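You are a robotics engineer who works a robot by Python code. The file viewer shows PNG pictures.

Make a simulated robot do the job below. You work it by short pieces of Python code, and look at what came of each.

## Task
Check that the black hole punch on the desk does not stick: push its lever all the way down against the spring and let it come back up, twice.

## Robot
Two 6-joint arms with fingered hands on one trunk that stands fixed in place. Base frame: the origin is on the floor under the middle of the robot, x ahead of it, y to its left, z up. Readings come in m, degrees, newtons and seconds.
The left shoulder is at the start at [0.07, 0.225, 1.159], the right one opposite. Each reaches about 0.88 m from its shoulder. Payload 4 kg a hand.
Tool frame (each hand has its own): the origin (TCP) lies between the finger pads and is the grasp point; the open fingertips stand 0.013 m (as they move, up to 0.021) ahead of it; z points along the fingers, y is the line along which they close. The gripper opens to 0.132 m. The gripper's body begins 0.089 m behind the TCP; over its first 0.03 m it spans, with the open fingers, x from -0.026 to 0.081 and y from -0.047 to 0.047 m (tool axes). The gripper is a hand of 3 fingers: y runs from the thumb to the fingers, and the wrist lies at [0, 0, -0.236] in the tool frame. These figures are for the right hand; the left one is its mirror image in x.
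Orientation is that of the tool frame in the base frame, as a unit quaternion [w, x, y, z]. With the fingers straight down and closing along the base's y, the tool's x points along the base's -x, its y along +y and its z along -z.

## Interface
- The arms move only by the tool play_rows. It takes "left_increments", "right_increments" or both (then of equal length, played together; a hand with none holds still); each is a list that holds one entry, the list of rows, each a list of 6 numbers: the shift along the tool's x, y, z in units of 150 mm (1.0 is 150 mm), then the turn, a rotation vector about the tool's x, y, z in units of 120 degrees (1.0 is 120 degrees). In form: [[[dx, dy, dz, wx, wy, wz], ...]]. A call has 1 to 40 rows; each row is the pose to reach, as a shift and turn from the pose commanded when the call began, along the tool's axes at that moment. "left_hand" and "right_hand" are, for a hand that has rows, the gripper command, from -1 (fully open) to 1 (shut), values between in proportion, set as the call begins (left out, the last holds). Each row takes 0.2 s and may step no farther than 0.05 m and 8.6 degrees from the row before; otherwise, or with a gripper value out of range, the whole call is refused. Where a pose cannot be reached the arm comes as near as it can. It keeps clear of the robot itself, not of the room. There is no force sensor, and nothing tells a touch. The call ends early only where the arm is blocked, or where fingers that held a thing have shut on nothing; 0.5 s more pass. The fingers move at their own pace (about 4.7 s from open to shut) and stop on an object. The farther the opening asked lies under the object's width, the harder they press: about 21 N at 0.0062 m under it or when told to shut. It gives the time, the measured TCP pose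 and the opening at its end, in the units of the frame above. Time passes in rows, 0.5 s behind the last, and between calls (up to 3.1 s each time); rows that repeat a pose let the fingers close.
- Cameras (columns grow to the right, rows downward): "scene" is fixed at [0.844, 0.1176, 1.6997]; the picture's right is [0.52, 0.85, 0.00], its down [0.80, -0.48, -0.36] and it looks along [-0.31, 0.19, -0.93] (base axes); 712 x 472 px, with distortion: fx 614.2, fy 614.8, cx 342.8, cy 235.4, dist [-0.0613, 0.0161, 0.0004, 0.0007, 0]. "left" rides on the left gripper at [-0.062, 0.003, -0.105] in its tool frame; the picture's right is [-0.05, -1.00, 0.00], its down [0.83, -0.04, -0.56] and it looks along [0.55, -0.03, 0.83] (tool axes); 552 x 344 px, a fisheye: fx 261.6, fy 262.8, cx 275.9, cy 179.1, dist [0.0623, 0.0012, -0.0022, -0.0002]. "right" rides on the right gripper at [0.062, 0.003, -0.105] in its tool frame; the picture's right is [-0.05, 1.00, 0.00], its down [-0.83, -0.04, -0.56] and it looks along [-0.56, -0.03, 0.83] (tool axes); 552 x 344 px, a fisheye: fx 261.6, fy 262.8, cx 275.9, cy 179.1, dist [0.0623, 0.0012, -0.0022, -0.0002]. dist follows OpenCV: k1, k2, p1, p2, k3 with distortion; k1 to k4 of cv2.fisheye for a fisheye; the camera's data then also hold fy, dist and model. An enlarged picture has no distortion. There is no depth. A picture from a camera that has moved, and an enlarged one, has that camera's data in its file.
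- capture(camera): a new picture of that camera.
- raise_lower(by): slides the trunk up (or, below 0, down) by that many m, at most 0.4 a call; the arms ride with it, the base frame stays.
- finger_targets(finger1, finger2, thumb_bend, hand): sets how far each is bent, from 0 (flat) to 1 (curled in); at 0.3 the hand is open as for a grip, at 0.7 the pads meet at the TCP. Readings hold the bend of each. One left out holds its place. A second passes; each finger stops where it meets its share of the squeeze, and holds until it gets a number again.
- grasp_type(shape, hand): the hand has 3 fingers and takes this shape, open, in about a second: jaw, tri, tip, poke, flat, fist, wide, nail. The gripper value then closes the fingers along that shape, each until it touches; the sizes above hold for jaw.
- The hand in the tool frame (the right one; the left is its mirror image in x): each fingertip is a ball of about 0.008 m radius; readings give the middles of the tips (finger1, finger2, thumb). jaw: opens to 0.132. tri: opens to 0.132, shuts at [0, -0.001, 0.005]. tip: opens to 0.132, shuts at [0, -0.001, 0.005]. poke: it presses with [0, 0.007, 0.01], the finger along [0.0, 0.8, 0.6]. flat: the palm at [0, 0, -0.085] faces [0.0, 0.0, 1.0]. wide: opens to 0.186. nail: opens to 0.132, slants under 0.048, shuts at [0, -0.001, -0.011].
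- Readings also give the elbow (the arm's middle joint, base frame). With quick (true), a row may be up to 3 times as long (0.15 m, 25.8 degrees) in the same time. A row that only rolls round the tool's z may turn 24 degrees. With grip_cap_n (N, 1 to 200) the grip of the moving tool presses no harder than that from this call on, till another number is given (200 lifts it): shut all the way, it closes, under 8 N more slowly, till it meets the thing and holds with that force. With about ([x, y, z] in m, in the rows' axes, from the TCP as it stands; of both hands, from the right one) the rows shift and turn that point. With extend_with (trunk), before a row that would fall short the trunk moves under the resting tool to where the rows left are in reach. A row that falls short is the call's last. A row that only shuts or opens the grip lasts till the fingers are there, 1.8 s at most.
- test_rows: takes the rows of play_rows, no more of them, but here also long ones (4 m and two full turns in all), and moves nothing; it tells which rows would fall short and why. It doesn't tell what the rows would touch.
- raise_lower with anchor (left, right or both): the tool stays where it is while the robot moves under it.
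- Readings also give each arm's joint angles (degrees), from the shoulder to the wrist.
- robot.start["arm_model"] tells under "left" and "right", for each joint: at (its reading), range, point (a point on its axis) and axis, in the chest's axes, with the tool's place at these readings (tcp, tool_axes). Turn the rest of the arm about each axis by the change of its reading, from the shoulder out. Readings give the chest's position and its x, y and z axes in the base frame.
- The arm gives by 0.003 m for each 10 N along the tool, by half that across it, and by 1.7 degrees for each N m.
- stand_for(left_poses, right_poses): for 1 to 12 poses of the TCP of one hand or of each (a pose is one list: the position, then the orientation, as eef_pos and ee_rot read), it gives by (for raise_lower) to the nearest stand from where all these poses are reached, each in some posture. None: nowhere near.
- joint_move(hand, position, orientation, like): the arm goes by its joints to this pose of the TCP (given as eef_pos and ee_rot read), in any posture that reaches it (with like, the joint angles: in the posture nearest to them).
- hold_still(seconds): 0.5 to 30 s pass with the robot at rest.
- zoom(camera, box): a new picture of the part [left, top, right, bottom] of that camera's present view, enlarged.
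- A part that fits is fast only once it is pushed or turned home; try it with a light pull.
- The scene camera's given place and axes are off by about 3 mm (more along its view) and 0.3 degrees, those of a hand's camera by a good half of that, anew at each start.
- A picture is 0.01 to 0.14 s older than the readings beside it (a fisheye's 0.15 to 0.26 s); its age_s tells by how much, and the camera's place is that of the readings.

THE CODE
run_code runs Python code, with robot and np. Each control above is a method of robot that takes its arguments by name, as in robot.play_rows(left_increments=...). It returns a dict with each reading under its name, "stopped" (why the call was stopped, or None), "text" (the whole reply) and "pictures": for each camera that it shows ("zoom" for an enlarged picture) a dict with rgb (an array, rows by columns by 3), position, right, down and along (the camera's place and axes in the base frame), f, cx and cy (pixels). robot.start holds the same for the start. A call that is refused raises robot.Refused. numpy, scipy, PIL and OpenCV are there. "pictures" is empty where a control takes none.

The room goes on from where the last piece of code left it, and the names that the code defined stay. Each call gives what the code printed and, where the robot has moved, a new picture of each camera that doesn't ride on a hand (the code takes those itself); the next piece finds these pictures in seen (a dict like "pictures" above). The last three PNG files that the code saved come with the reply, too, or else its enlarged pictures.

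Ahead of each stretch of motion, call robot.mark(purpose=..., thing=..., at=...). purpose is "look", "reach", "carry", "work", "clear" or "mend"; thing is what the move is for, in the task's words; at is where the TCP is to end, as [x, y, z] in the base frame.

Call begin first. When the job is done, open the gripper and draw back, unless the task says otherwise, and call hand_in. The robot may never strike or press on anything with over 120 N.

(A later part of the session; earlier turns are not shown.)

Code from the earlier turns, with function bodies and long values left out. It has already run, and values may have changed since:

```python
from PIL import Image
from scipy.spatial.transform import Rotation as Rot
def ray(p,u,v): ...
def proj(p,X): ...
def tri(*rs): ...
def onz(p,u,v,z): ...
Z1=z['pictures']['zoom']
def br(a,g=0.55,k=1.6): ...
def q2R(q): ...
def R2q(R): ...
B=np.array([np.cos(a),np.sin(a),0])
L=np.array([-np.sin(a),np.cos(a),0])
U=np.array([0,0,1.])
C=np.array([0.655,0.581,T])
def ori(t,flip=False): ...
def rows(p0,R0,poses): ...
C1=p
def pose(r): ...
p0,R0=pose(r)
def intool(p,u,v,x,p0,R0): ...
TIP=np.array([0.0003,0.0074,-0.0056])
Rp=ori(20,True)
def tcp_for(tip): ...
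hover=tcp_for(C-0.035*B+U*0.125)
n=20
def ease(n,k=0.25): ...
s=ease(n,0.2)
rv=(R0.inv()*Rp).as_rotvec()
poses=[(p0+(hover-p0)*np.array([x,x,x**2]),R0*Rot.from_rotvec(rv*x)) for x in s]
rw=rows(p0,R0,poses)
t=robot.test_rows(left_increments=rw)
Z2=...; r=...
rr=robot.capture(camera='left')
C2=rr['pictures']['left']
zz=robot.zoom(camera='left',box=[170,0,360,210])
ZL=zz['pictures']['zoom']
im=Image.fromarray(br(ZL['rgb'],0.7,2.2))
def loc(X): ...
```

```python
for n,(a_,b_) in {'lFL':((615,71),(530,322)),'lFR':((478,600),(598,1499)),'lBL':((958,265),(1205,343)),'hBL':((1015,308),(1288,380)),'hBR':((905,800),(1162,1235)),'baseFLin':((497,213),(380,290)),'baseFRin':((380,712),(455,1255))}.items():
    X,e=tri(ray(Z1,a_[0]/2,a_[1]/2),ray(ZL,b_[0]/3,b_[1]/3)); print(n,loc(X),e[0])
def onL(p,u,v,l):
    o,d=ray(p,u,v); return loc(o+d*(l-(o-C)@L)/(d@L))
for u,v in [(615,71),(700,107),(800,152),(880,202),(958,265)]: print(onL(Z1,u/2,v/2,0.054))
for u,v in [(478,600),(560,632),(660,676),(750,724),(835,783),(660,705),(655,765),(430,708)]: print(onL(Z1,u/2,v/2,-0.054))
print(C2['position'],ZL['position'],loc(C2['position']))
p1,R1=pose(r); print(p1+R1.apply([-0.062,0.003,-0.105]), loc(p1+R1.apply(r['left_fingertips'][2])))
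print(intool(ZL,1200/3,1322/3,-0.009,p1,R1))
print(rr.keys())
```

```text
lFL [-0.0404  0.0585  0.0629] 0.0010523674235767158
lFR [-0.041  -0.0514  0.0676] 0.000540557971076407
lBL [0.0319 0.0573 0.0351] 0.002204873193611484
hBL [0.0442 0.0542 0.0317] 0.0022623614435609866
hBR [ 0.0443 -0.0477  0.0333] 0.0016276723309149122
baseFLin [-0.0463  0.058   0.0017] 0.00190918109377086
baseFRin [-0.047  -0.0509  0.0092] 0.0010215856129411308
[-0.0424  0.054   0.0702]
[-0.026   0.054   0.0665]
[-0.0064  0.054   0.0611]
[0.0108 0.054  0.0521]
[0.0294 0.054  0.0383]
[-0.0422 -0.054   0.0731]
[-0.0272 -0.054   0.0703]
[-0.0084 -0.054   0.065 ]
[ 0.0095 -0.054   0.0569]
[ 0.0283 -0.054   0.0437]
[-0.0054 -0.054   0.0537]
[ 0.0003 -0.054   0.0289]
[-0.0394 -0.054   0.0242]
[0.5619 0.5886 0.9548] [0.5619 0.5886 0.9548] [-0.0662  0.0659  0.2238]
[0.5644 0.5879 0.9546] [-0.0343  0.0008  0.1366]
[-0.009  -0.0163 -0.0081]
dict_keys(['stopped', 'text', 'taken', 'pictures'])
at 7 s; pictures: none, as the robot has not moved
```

```python
TIP=np.array(r['left_fingertips'][2])
cmd=p1.copy(); Rc=R1
def W(a,h,l=0.002): return C+a*B+l*L+h*U-Rc.apply(TIP)
def along_of(h): return np.interp(h,[0.0,0.04,0.048,0.056,0.065,0.074,0.1,0.137],[-0.0405,-0.0405,-0.040,-0.0385,-0.0358,-0.032,-0.032,-0.034])
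log=[]
def go(hs,purpose):
    global cmd,r
    P=[W(along_of(h),h) for h in hs]
    robot.mark(purpose=purpose,thing='black hole punch lever',at=[float(x) for x in P[-1]])
    r=robot.play_rows(left_increments=rows(cmd,Rc,[(p,Rc) for p in P])); cmd=P[-1]
    p,R=pose(r)
    print('stopped',r['stopped'],'t',r['t'],'cmd h',hs[-1],'dev',loc(p)-loc(cmd),'rot',(Rc.inv()*R).as_rotvec(degrees=True),'tip',loc(p+R.apply(r['left_fingertips'][2])),r['left_fingertips'][2],r['left_bend'],r['chest position'])
    log.append((hs[-1],r))
def look(tag=''):
    global ZS,ZH
    ZS=robot.zoom(camera='scene',box=[470,160,570,262])['pictures']['zoom']
    Image.fromarray(br(ZS['rgb'],0.7,2.2)).resize((1424,950),Image.LANCZOS).save('z%s.png'%tag)
    ZH=robot.capture(camera='left')['pictures']['left']
    Image.fromarray(br(ZH['rgb'],0.7,1.8)).resize((1104,688),Image.LANCZOS).save('left%s.png'%tag)
go([0.128,0.113,0.098,0.087,0.081],'reach')
go([0.076,0.071,0.066,0.061,0.056,0.052],'work')
look()
```

```text
stopped None t 8.1 cmd h 0.081 dev [-0.      0.0024  0.0002] rot [ 0.0481  0.0573 -0.27  ] tip [-0.0321  0.0044  0.0812] [-0.0005, 0.0047, -0.0119] [1.0, 1.0, 0.77] [0.0225, -0.0005, 1.158]
stopped None t 9.8 cmd h 0.052 dev [-0.0001  0.002   0.0103] rot [ 0.2615 -0.0104 -0.1017] tip [-0.0389  0.0027  0.0604] [0.0008, 0.0049, -0.0099] [1.0, 1.0, 0.82] [0.0194, -0.0011, 1.1598]
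at 10 s; pictures: scene, z.png, left.png
```

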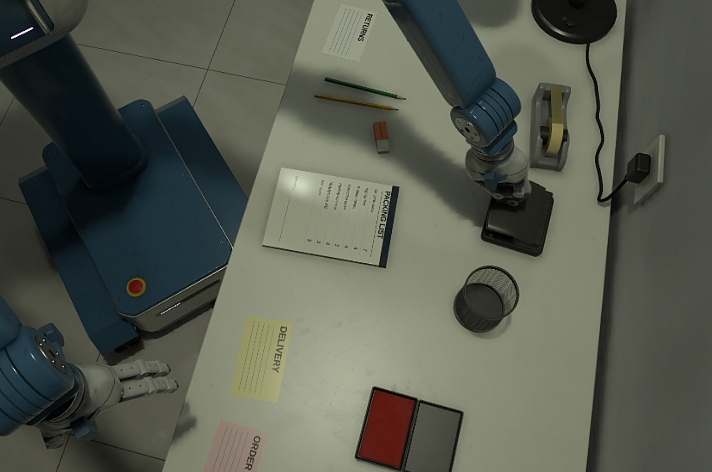

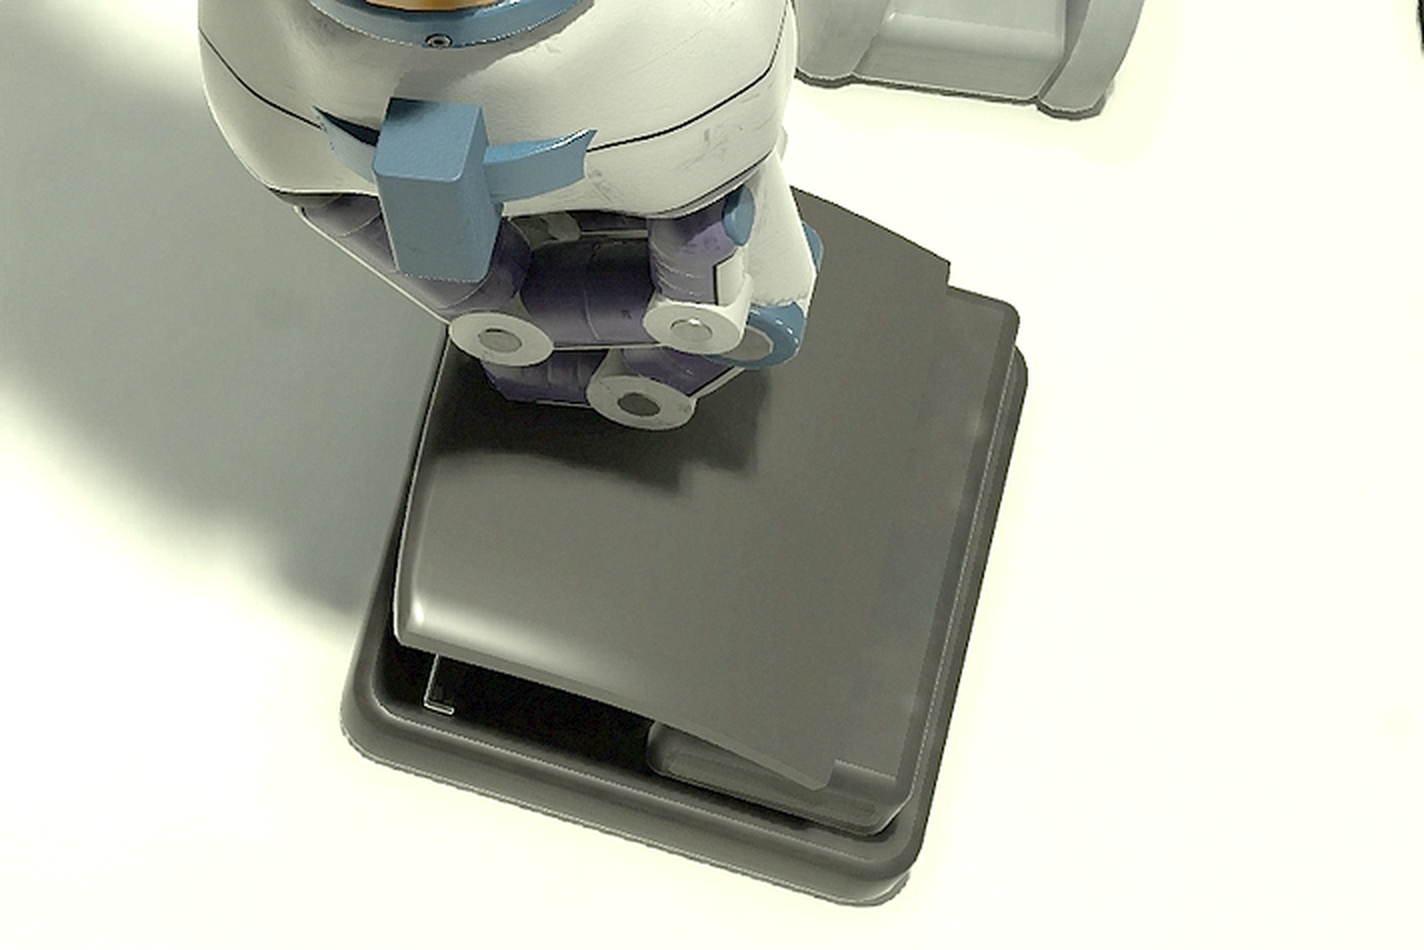

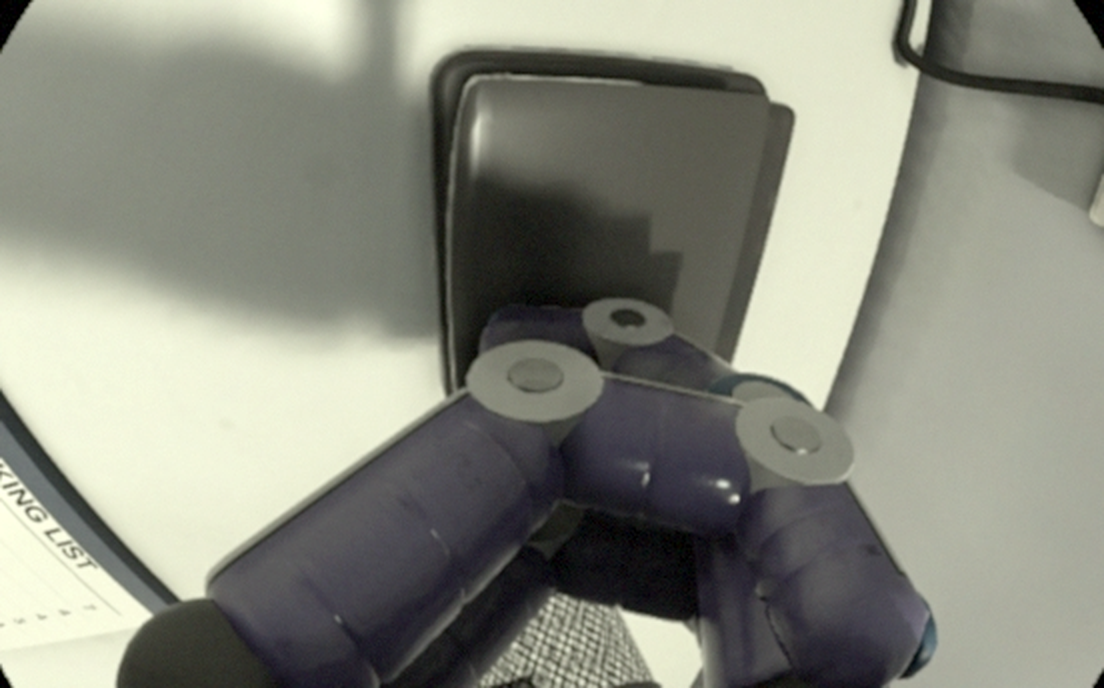

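```python
print(onL(Z1,462/2,608/2,-0.0515),onL(ZS,400/2,640/2,-0.0515), r['chest axes'])
ZA=ZS
go([0.049,0.046,0.043],'work')
look()
```

```text
[-0.0432 -0.0515  0.0628] [-0.0497 -0.0515  0.0428] [[0.9999, 0.0, -0.0164], [0.0, 1.0, 0.0018], [0.0164, -0.0018, 0.9999]]
stopped None t 10.7 cmd h 0.043 dev [0.0034 0.0015 0.0192] rot [ 0.506   0.2491 -0.146 ] tip [-0.0422  0.0031  0.0607] [-0.0001, 0.0101, -0.0124] [1.0, 1.0, 0.88] [0.017, -0.0023, 1.1584]
at 11 s; pictures: scene, z.png, left.png
```

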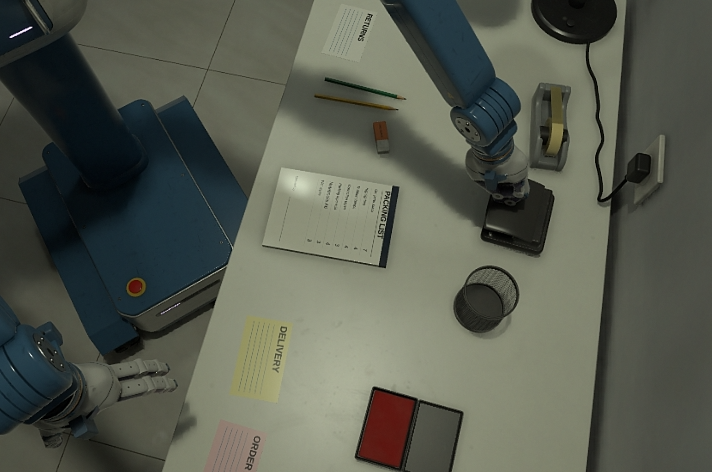

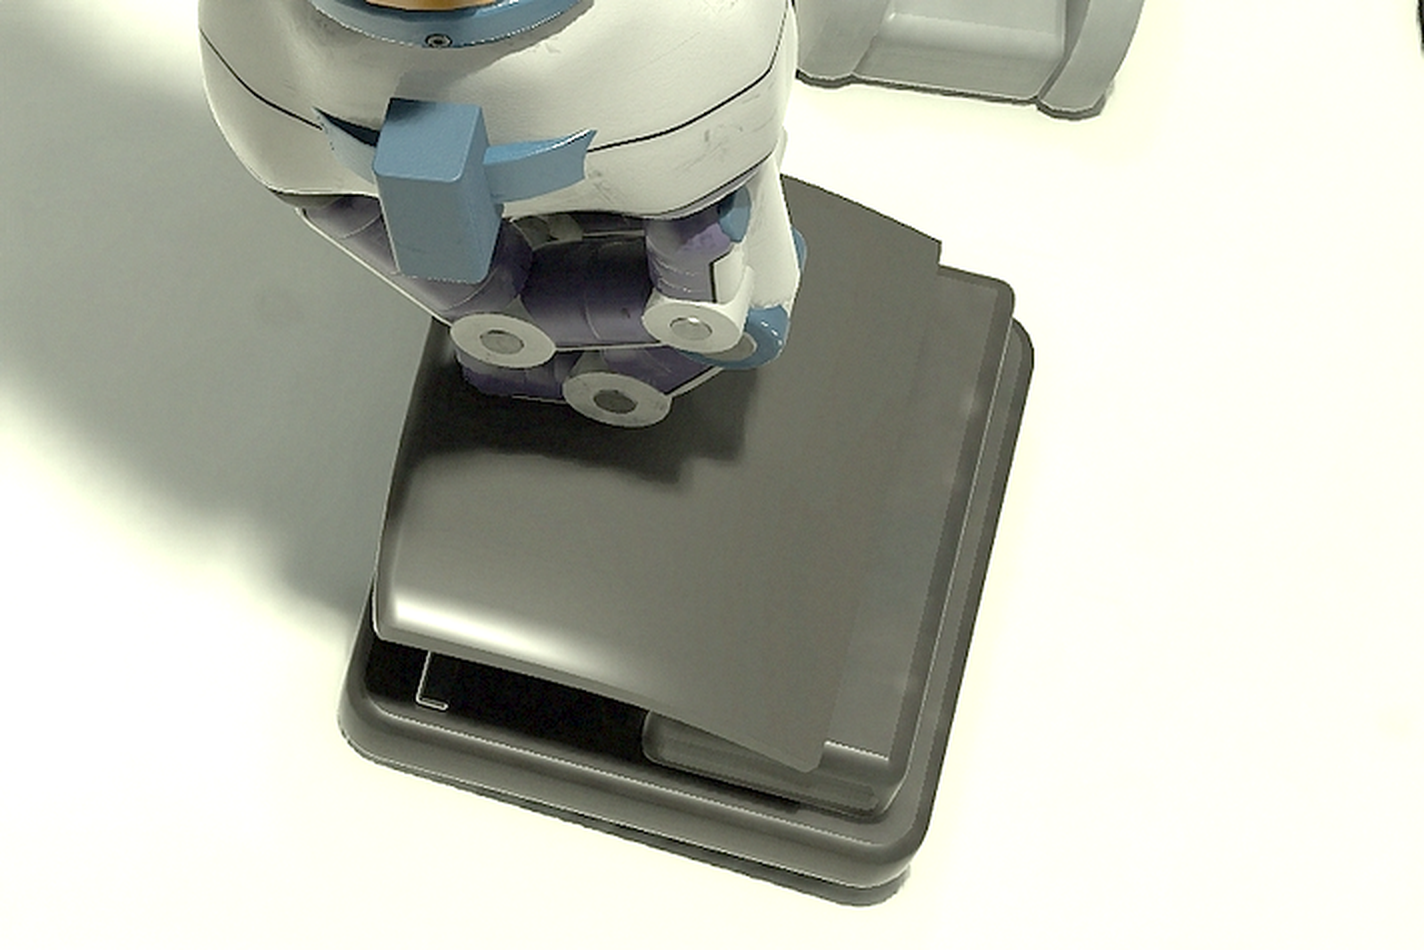

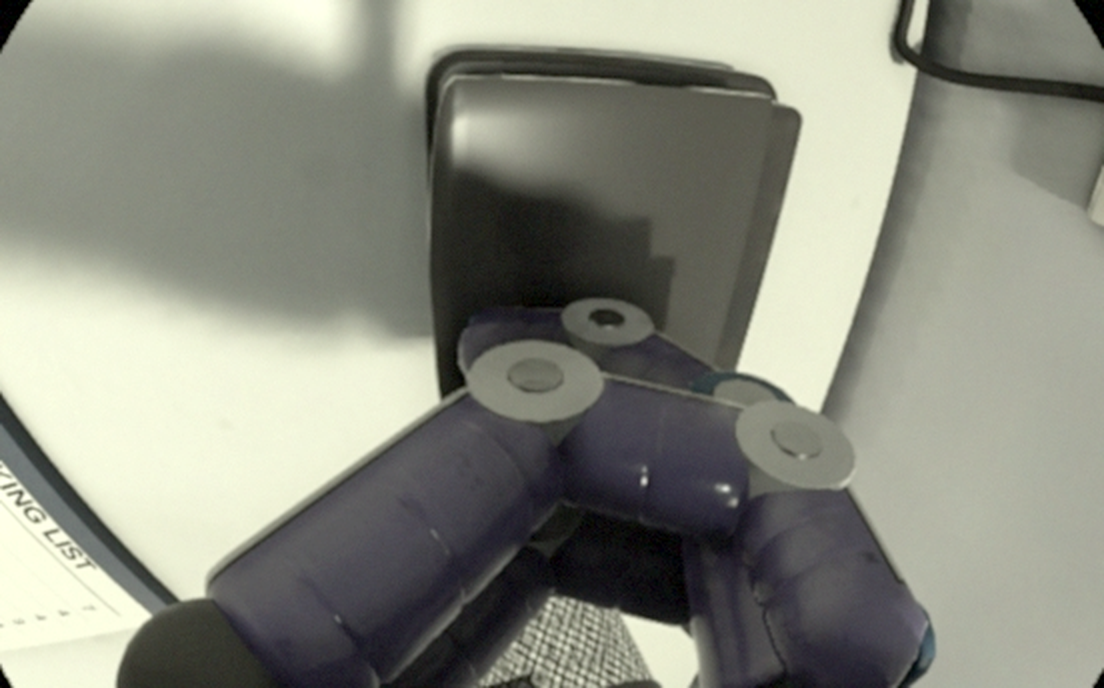

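```python
ZB=ZS
def crop(Z,box,k=6):
    x0,y0,x1,y1=box; return Image.fromarray(br(Z['rgb'],0.6,3)[y0:y1,x0:x1]).resize(((x1-x0)*k,(y1-y0)*k),Image.BICUBIC)
box=(160,280,480,460)
ims=[crop(Z,box,4) for Z in (Z2,ZA,ZB)]
for i,im in enumerate(ims): im.save('c%d.png'%i)
F={'rest':(Z2,[(462,608),(428,708),(823,790),(958,265),(1018,308)]),'A':(ZA,[(400,640),(428,708),(820,788),(949,262),(1018,308)]),'B':(ZB,[(378,636),(420,705),(810,772),(940,240),(1013,285)])}
for k,(Z,ps) in F.items():
    X=[onL(Z,u/2,v/2,l)[[0,2]] for (u,v),l in zip(ps,[-0.0515,-0.0515,-0.0515,0.057,0.054])]
    ang=lambda a,b: np.degrees(np.arctan2(a[1]-b[1],b[0]-a[0]))
    print(k,X,ang(X[0],X[2]),ang(X[1],X[4]),ang(X[0],X[2])-ang(X[1],X[4]),np.linalg.norm(X[0]-X[1]))
```

```text
rest [array([-0.0432,  0.0628]), array([-0.039 ,  0.0183]), array([0.0285, 0.034 ]), array([0.0304, 0.0331]), array([0.0433, 0.0294])] 21.913884281345766 -7.6923636679658545 29.60624794931162 0.04469694966597951
A [array([-0.0497,  0.0428]), array([-0.039 ,  0.0183]), array([0.0278, 0.0344]), array([0.0287, 0.0332]), array([0.0433, 0.0294])] 6.170655015094602 -7.6923636679658545 13.863018683060456 0.02669123085795179
B [array([-0.0534,  0.0417]), array([-0.0405,  0.0186]), array([0.0245, 0.0396]), array([0.0249, 0.0399]), array([0.0399, 0.037 ])] 1.528025711843997 -12.886063258740558 14.414088970584555 0.026491826337094525
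at 11 s; pictures: c0.png, c1.png, c2.png
```

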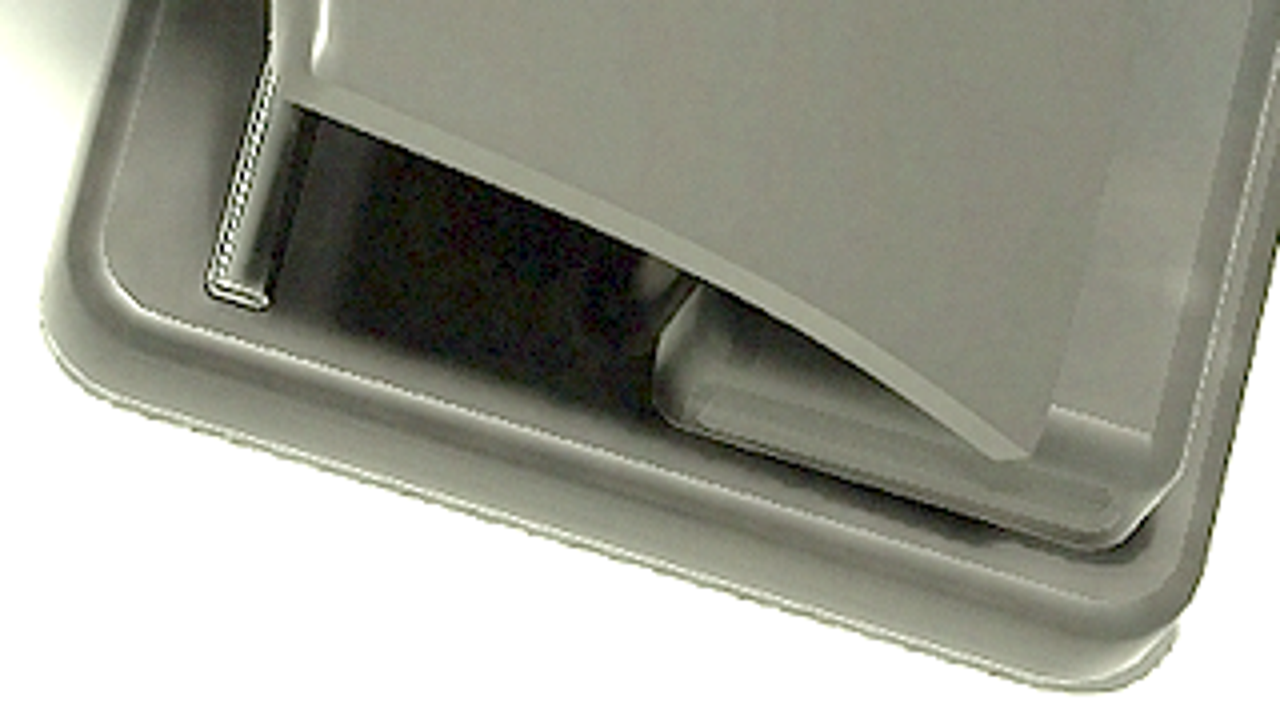

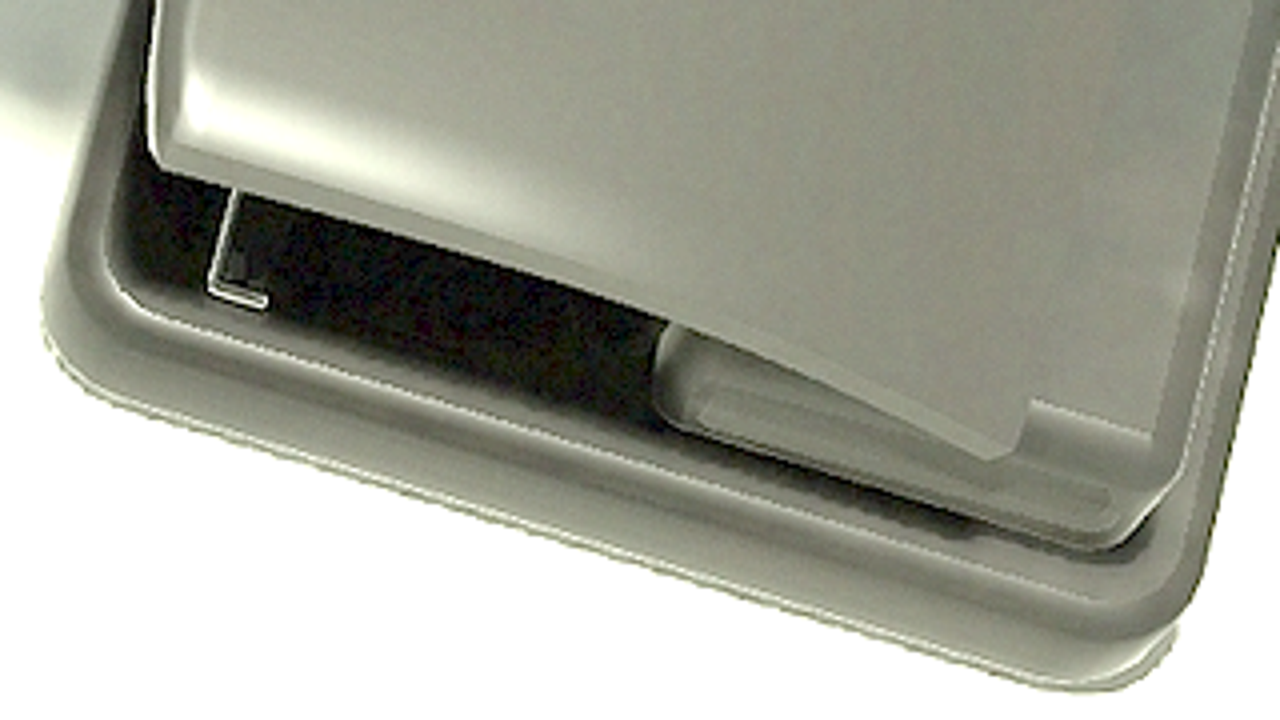

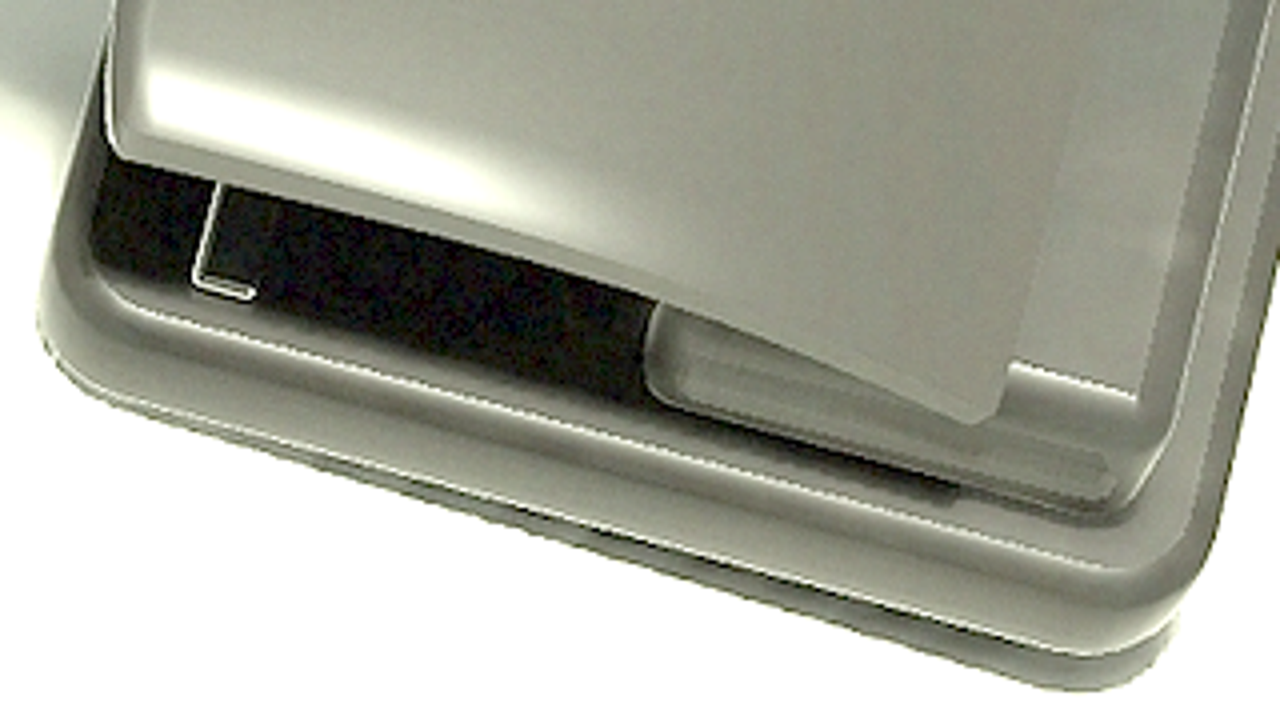

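```python
def along_of(h): return np.interp(h,[0.043,0.048,0.054,0.062,0.07,0.079,0.09],[-0.0403,-0.037,-0.0345,-0.033,-0.031,-0.027,-0.023])
go([0.047,0.052,0.058,0.066,0.075,0.084,0.090],'work')
look()
print(np.abs(ZS['rgb'].astype(int)-Z2['rgb'])[290:460,160:480].mean())
```

```text
stopped None t 12.6 cmd h 0.09 dev [-0.0002  0.0023  0.0008] rot [ 0.0937 -0.0746 -0.1404] tip [-0.0228  0.0037  0.088 ] [0.0001, 0.0053, -0.0091] [1.0, 1.0, 0.82] [0.0228, -0.0008, 1.1591]
2.4807904411764707
at 13 s; pictures: scene, z.png, left.png
```

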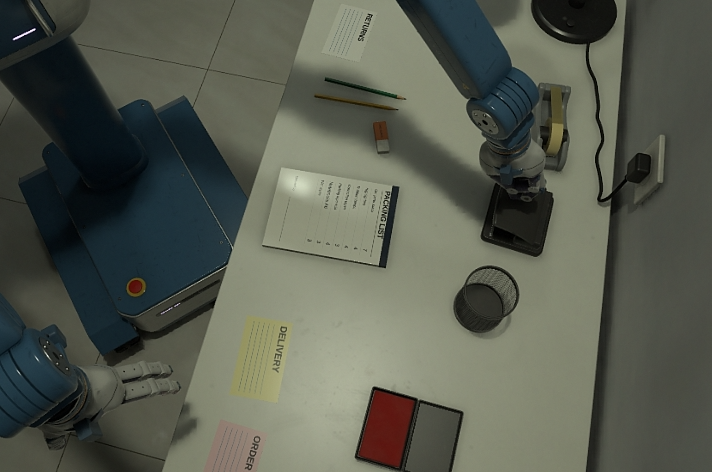

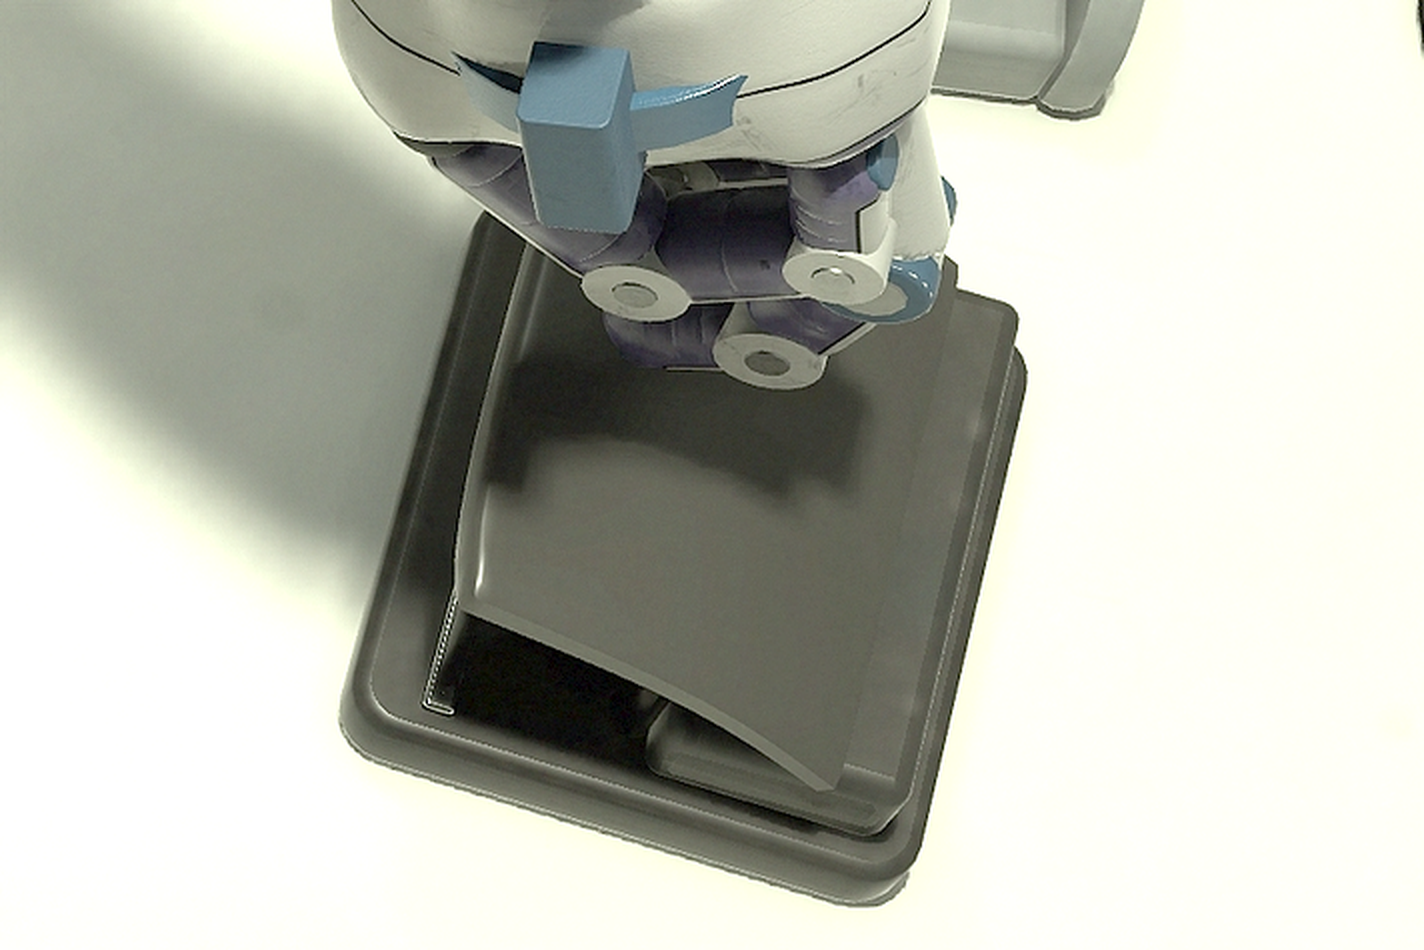

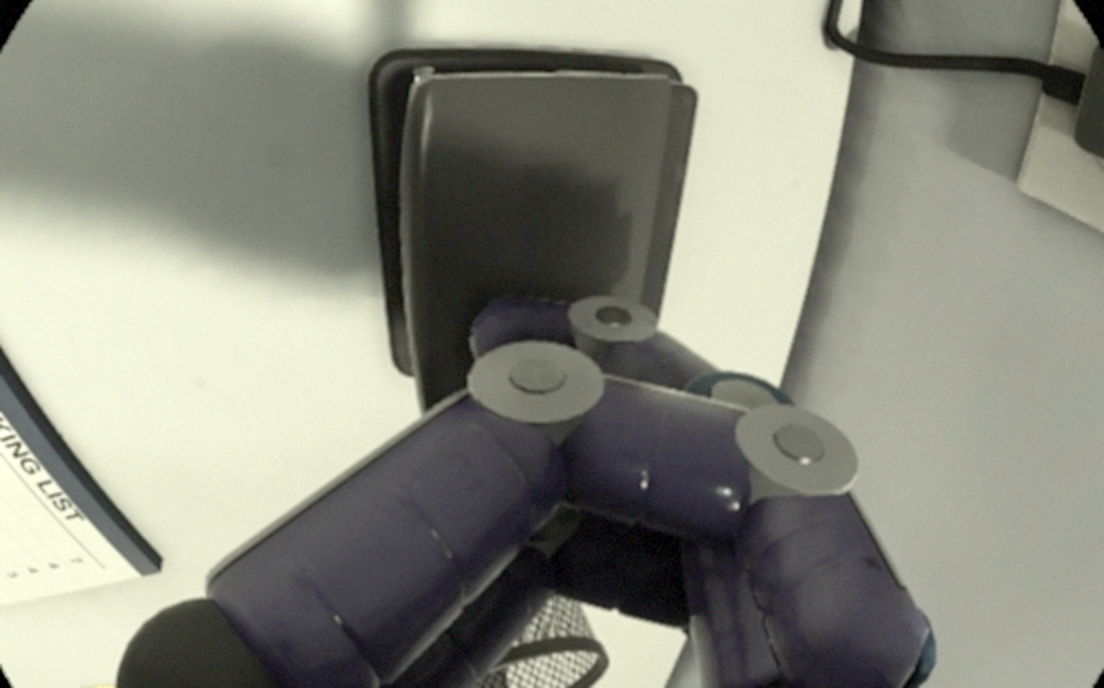

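```python
def along_of(h): return np.interp(h,[0.047,0.054,0.062,0.07,0.078,0.09],[-0.029,-0.029,-0.028,-0.026,-0.0235,-0.023])
go([0.083,0.076,0.069,0.062,0.056,0.051,0.047],'work')
look()
crop(ZS,box,4).save('c3.png')
```

```text
stopped None t 14.5 cmd h 0.047 dev [-0.0002  0.0011  0.0127] rot [ 0.2995  0.1098 -0.0172] tip [-0.0295  0.0027  0.0598] [-0.0001, 0.0048, -0.0121] [1.0, 1.0, 0.81] [0.0182, -0.0023, 1.1586]
at 14 s; pictures: scene, z.png, left.png, c3.png
```

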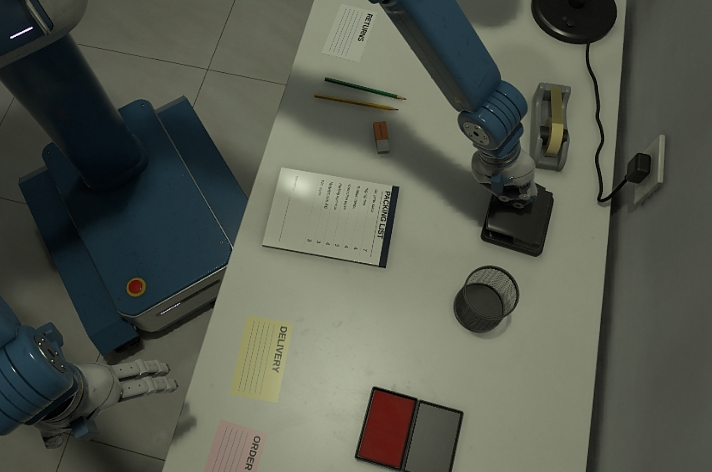

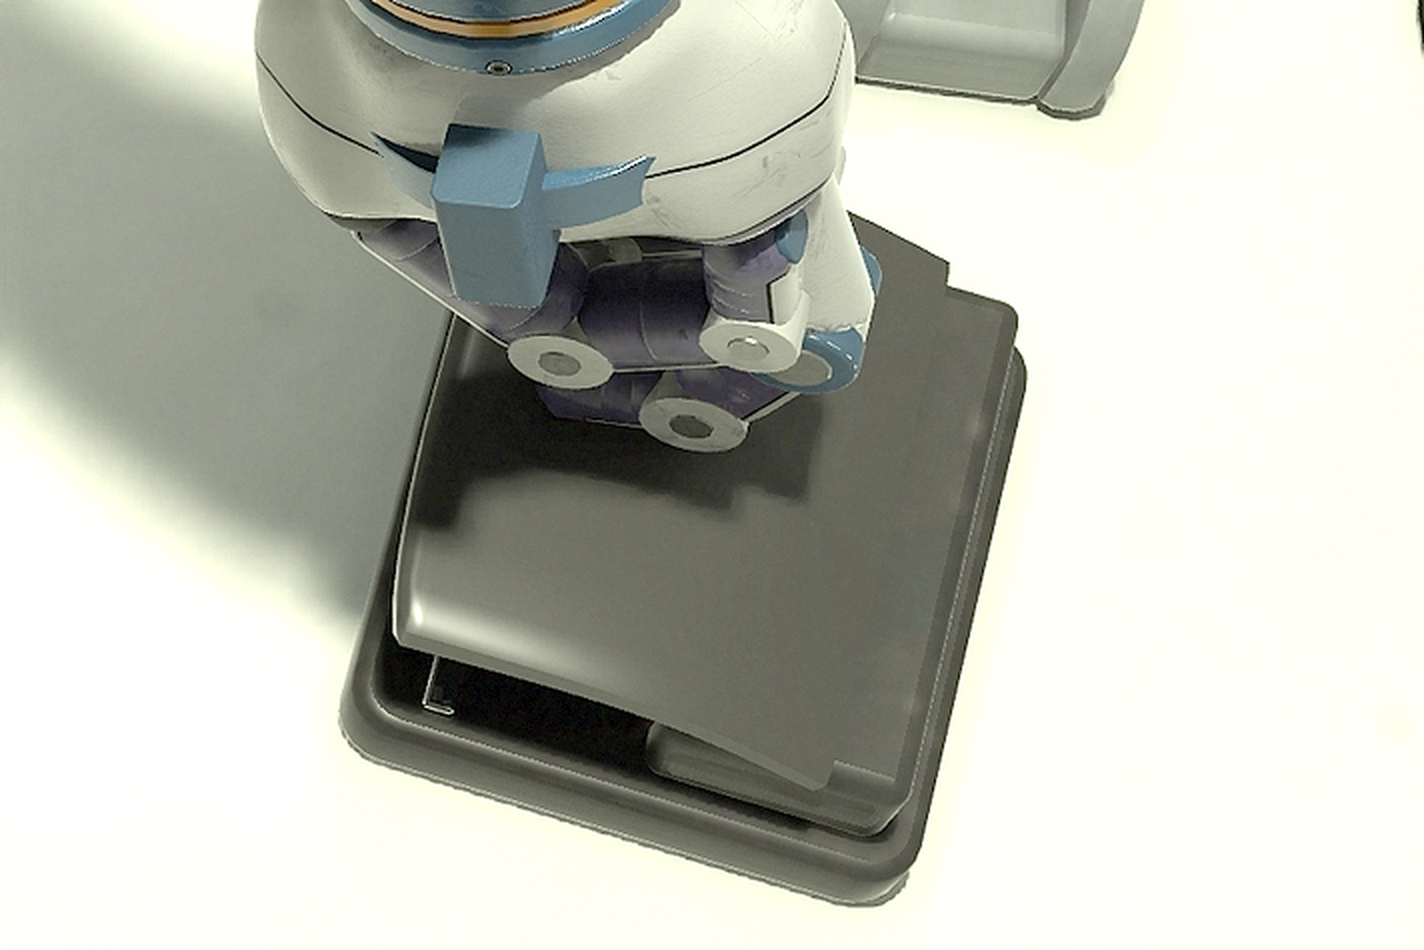

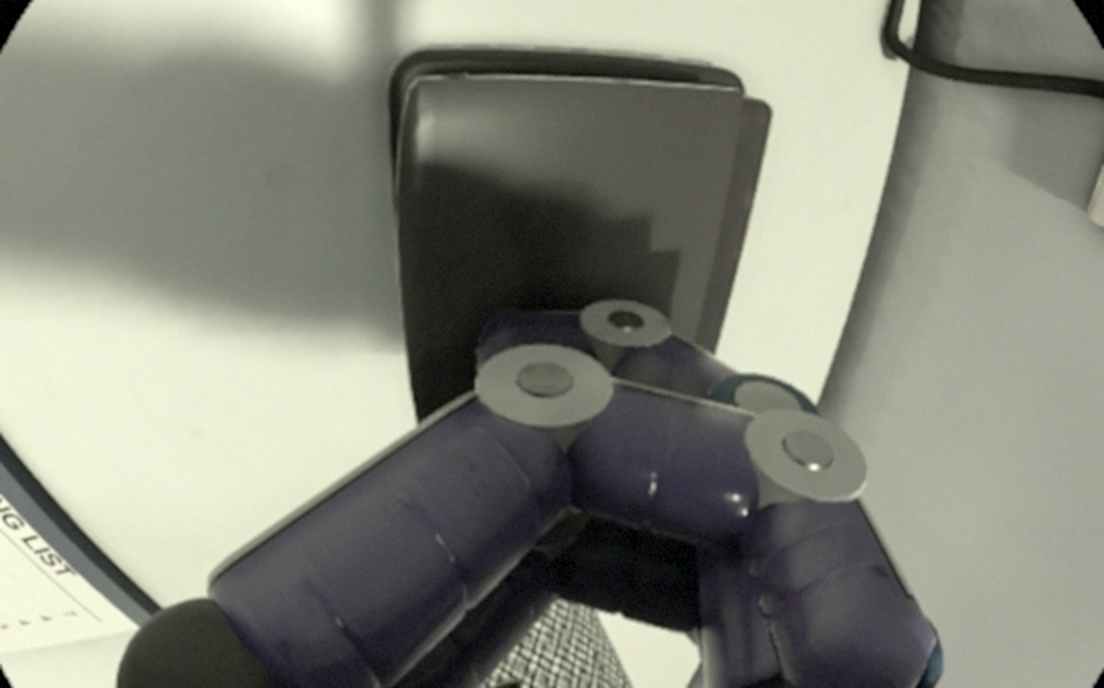

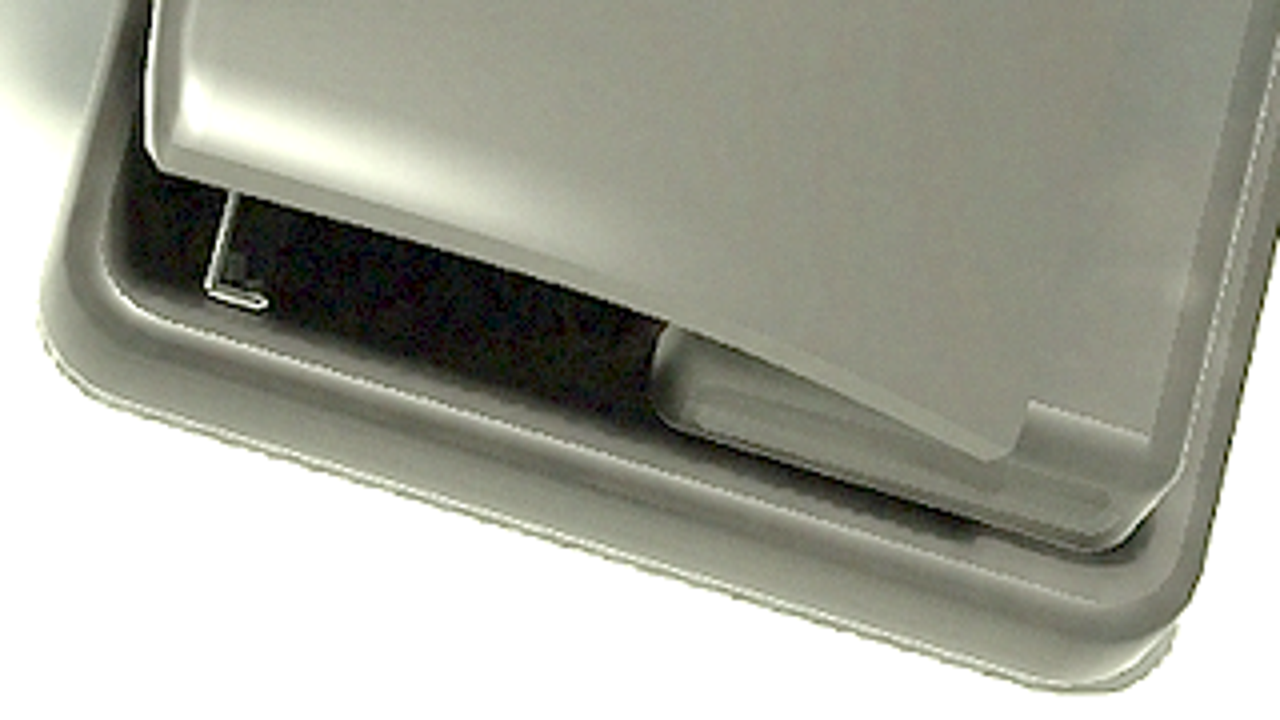

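```python
P=[W(along_of(h),h) for h in [0.053,0.061,0.070,0.081]]+[W(-0.027,0.098),W(-0.039,0.122),W(-0.060,0.147),W(-0.087,0.170),W(-0.113,0.187),W(-0.13,0.195)]
robot.mark(purpose='clear',thing='black hole punch lever',at=[float(x) for x in P[-1]])
r=robot.play_rows(left_increments=rows(cmd,Rc,[(p,Rc) for p in P])); cmd=P[-1]; print(r['stopped'],r['left_eef_pos'],cmd)
if r['stopped'] is None:
    r=robot.grasp_type(shape='jaw',hand='left'); print(r['text'])
look()
```

```text
None [0.561, 0.5031, 0.9151] [0.5614 0.5036 0.9165]
t: 18.0
left_eef_pos: [0.5607, 0.5032, 0.9151]
left_ee_rot: [-0.16, 0.893, -0.412, 0.081]
left_width: 0.0585
left_shape: jaw
left_bend: [1.0, 1.0, 0.3]
left_fingertips: [[-0.0124, -0.0441, -0.0714], [0.0125, -0.0441, -0.0713], [0.0, -0.0547, 0.0085]]
left_joint angles: [147.8, 48.1, 0.0, 98.5, 103.3, 39.2, 65.6]
left_elbow: [0.2097, 0.4652, 1.3245]
right_eef_pos: [0.6429, -0.0826, 0.9399]
right_ee_rot: [-0.001, 0.007, 1.0, -0.004]
right_width: 0.1318
right_shape: jaw
right_bend: [0.3, 0.3, 0.3]
right_fingertips: [[0.0116, 0.0744, 0.0049], [-0.0129, 0.0737, 0.0052], [-0.0005, -0.0747, 0.0037]]
right_joint angles: [127.0, -17.5, 0.0, 66.2, 11.3, -59.1, -80.9]
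right_elbow: [0.334, -0.1268, 1.3164]
trunk travel left (down, up): [-0.692, 0.148]
chest position: [0.0228, 0.0003, 1.1581]
chest axes: [[0.9998, 0.0, -0.0191], [0.0, 1.0, 0.0], [0.0191, 0.0, 0.9998]]
at 20 s; pictures: scene, z.png, left.png
```

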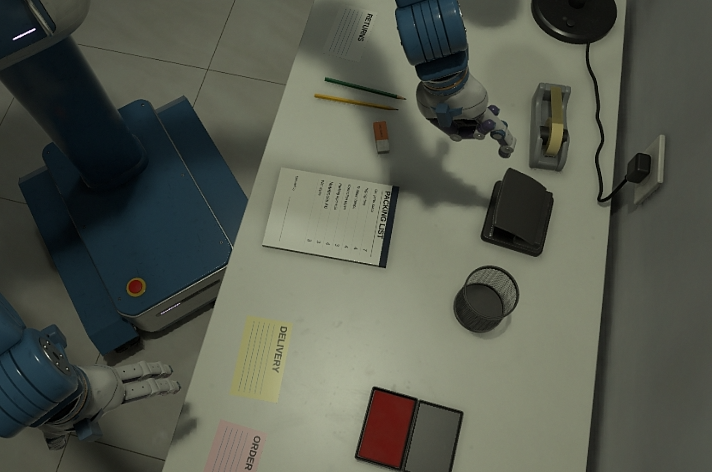

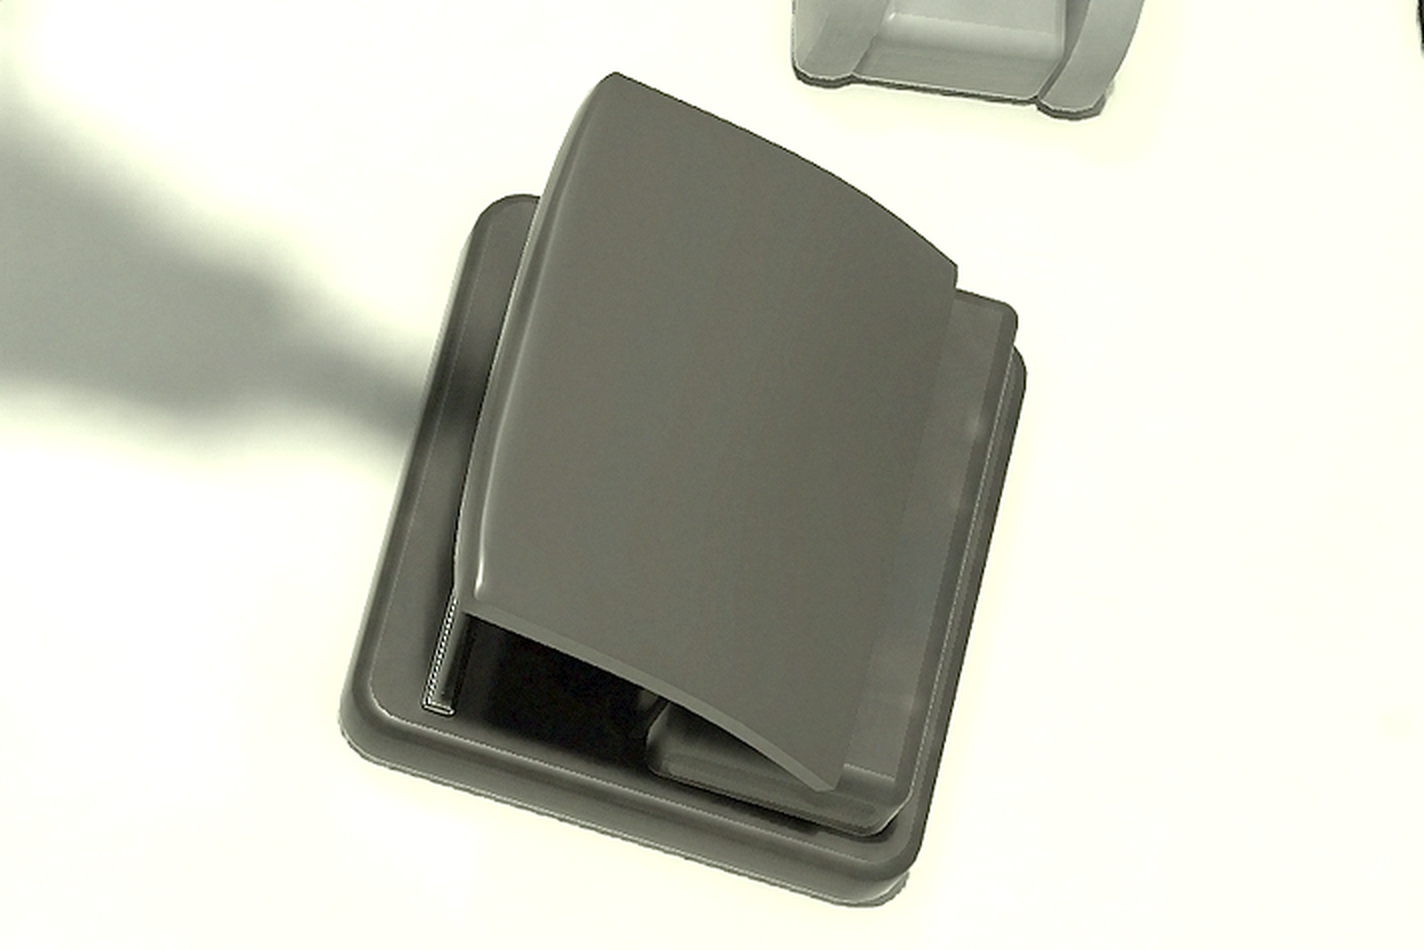

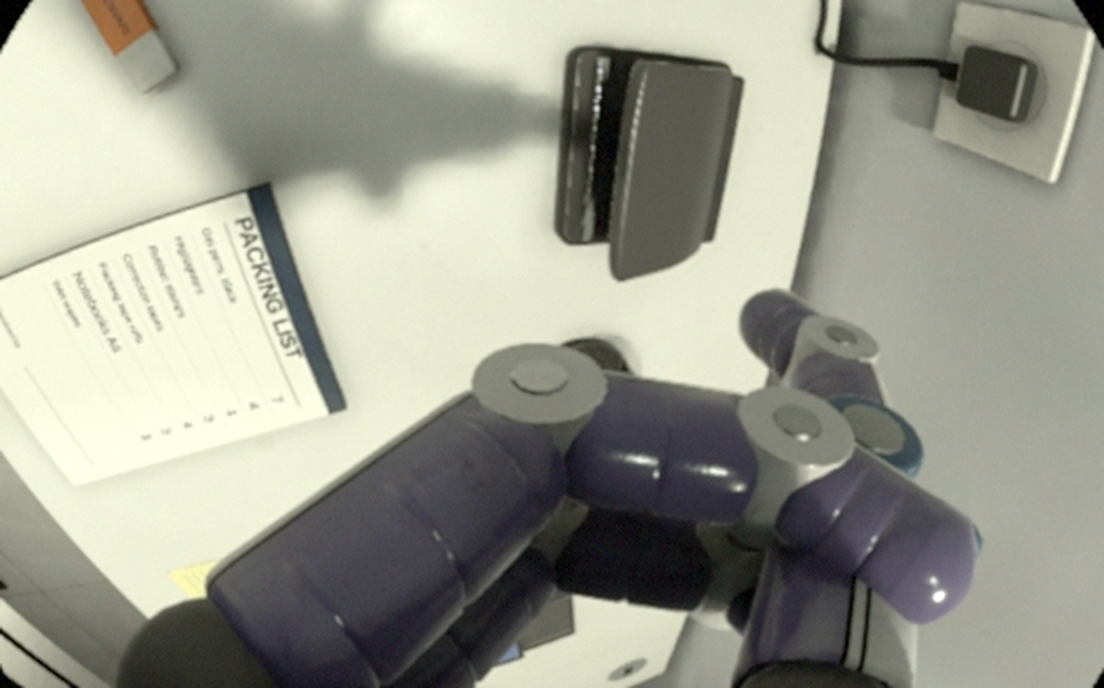

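```python
z=robot.zoom(camera='scene',box=[410,70,530,170]); Image.fromarray(br(z['pictures']['zoom']['rgb'],0.7,1.8)).resize((1424,950),Image.LANCZOS).save('z.png')
p=robot.capture(camera='left')['pictures']['left']; Image.fromarray(br(p['rgb'],0.7,1.8)).resize((1104,688),Image.LANCZOS).save('left.png')
```

```text
at 23 s; pictures: z.png, left.png
```

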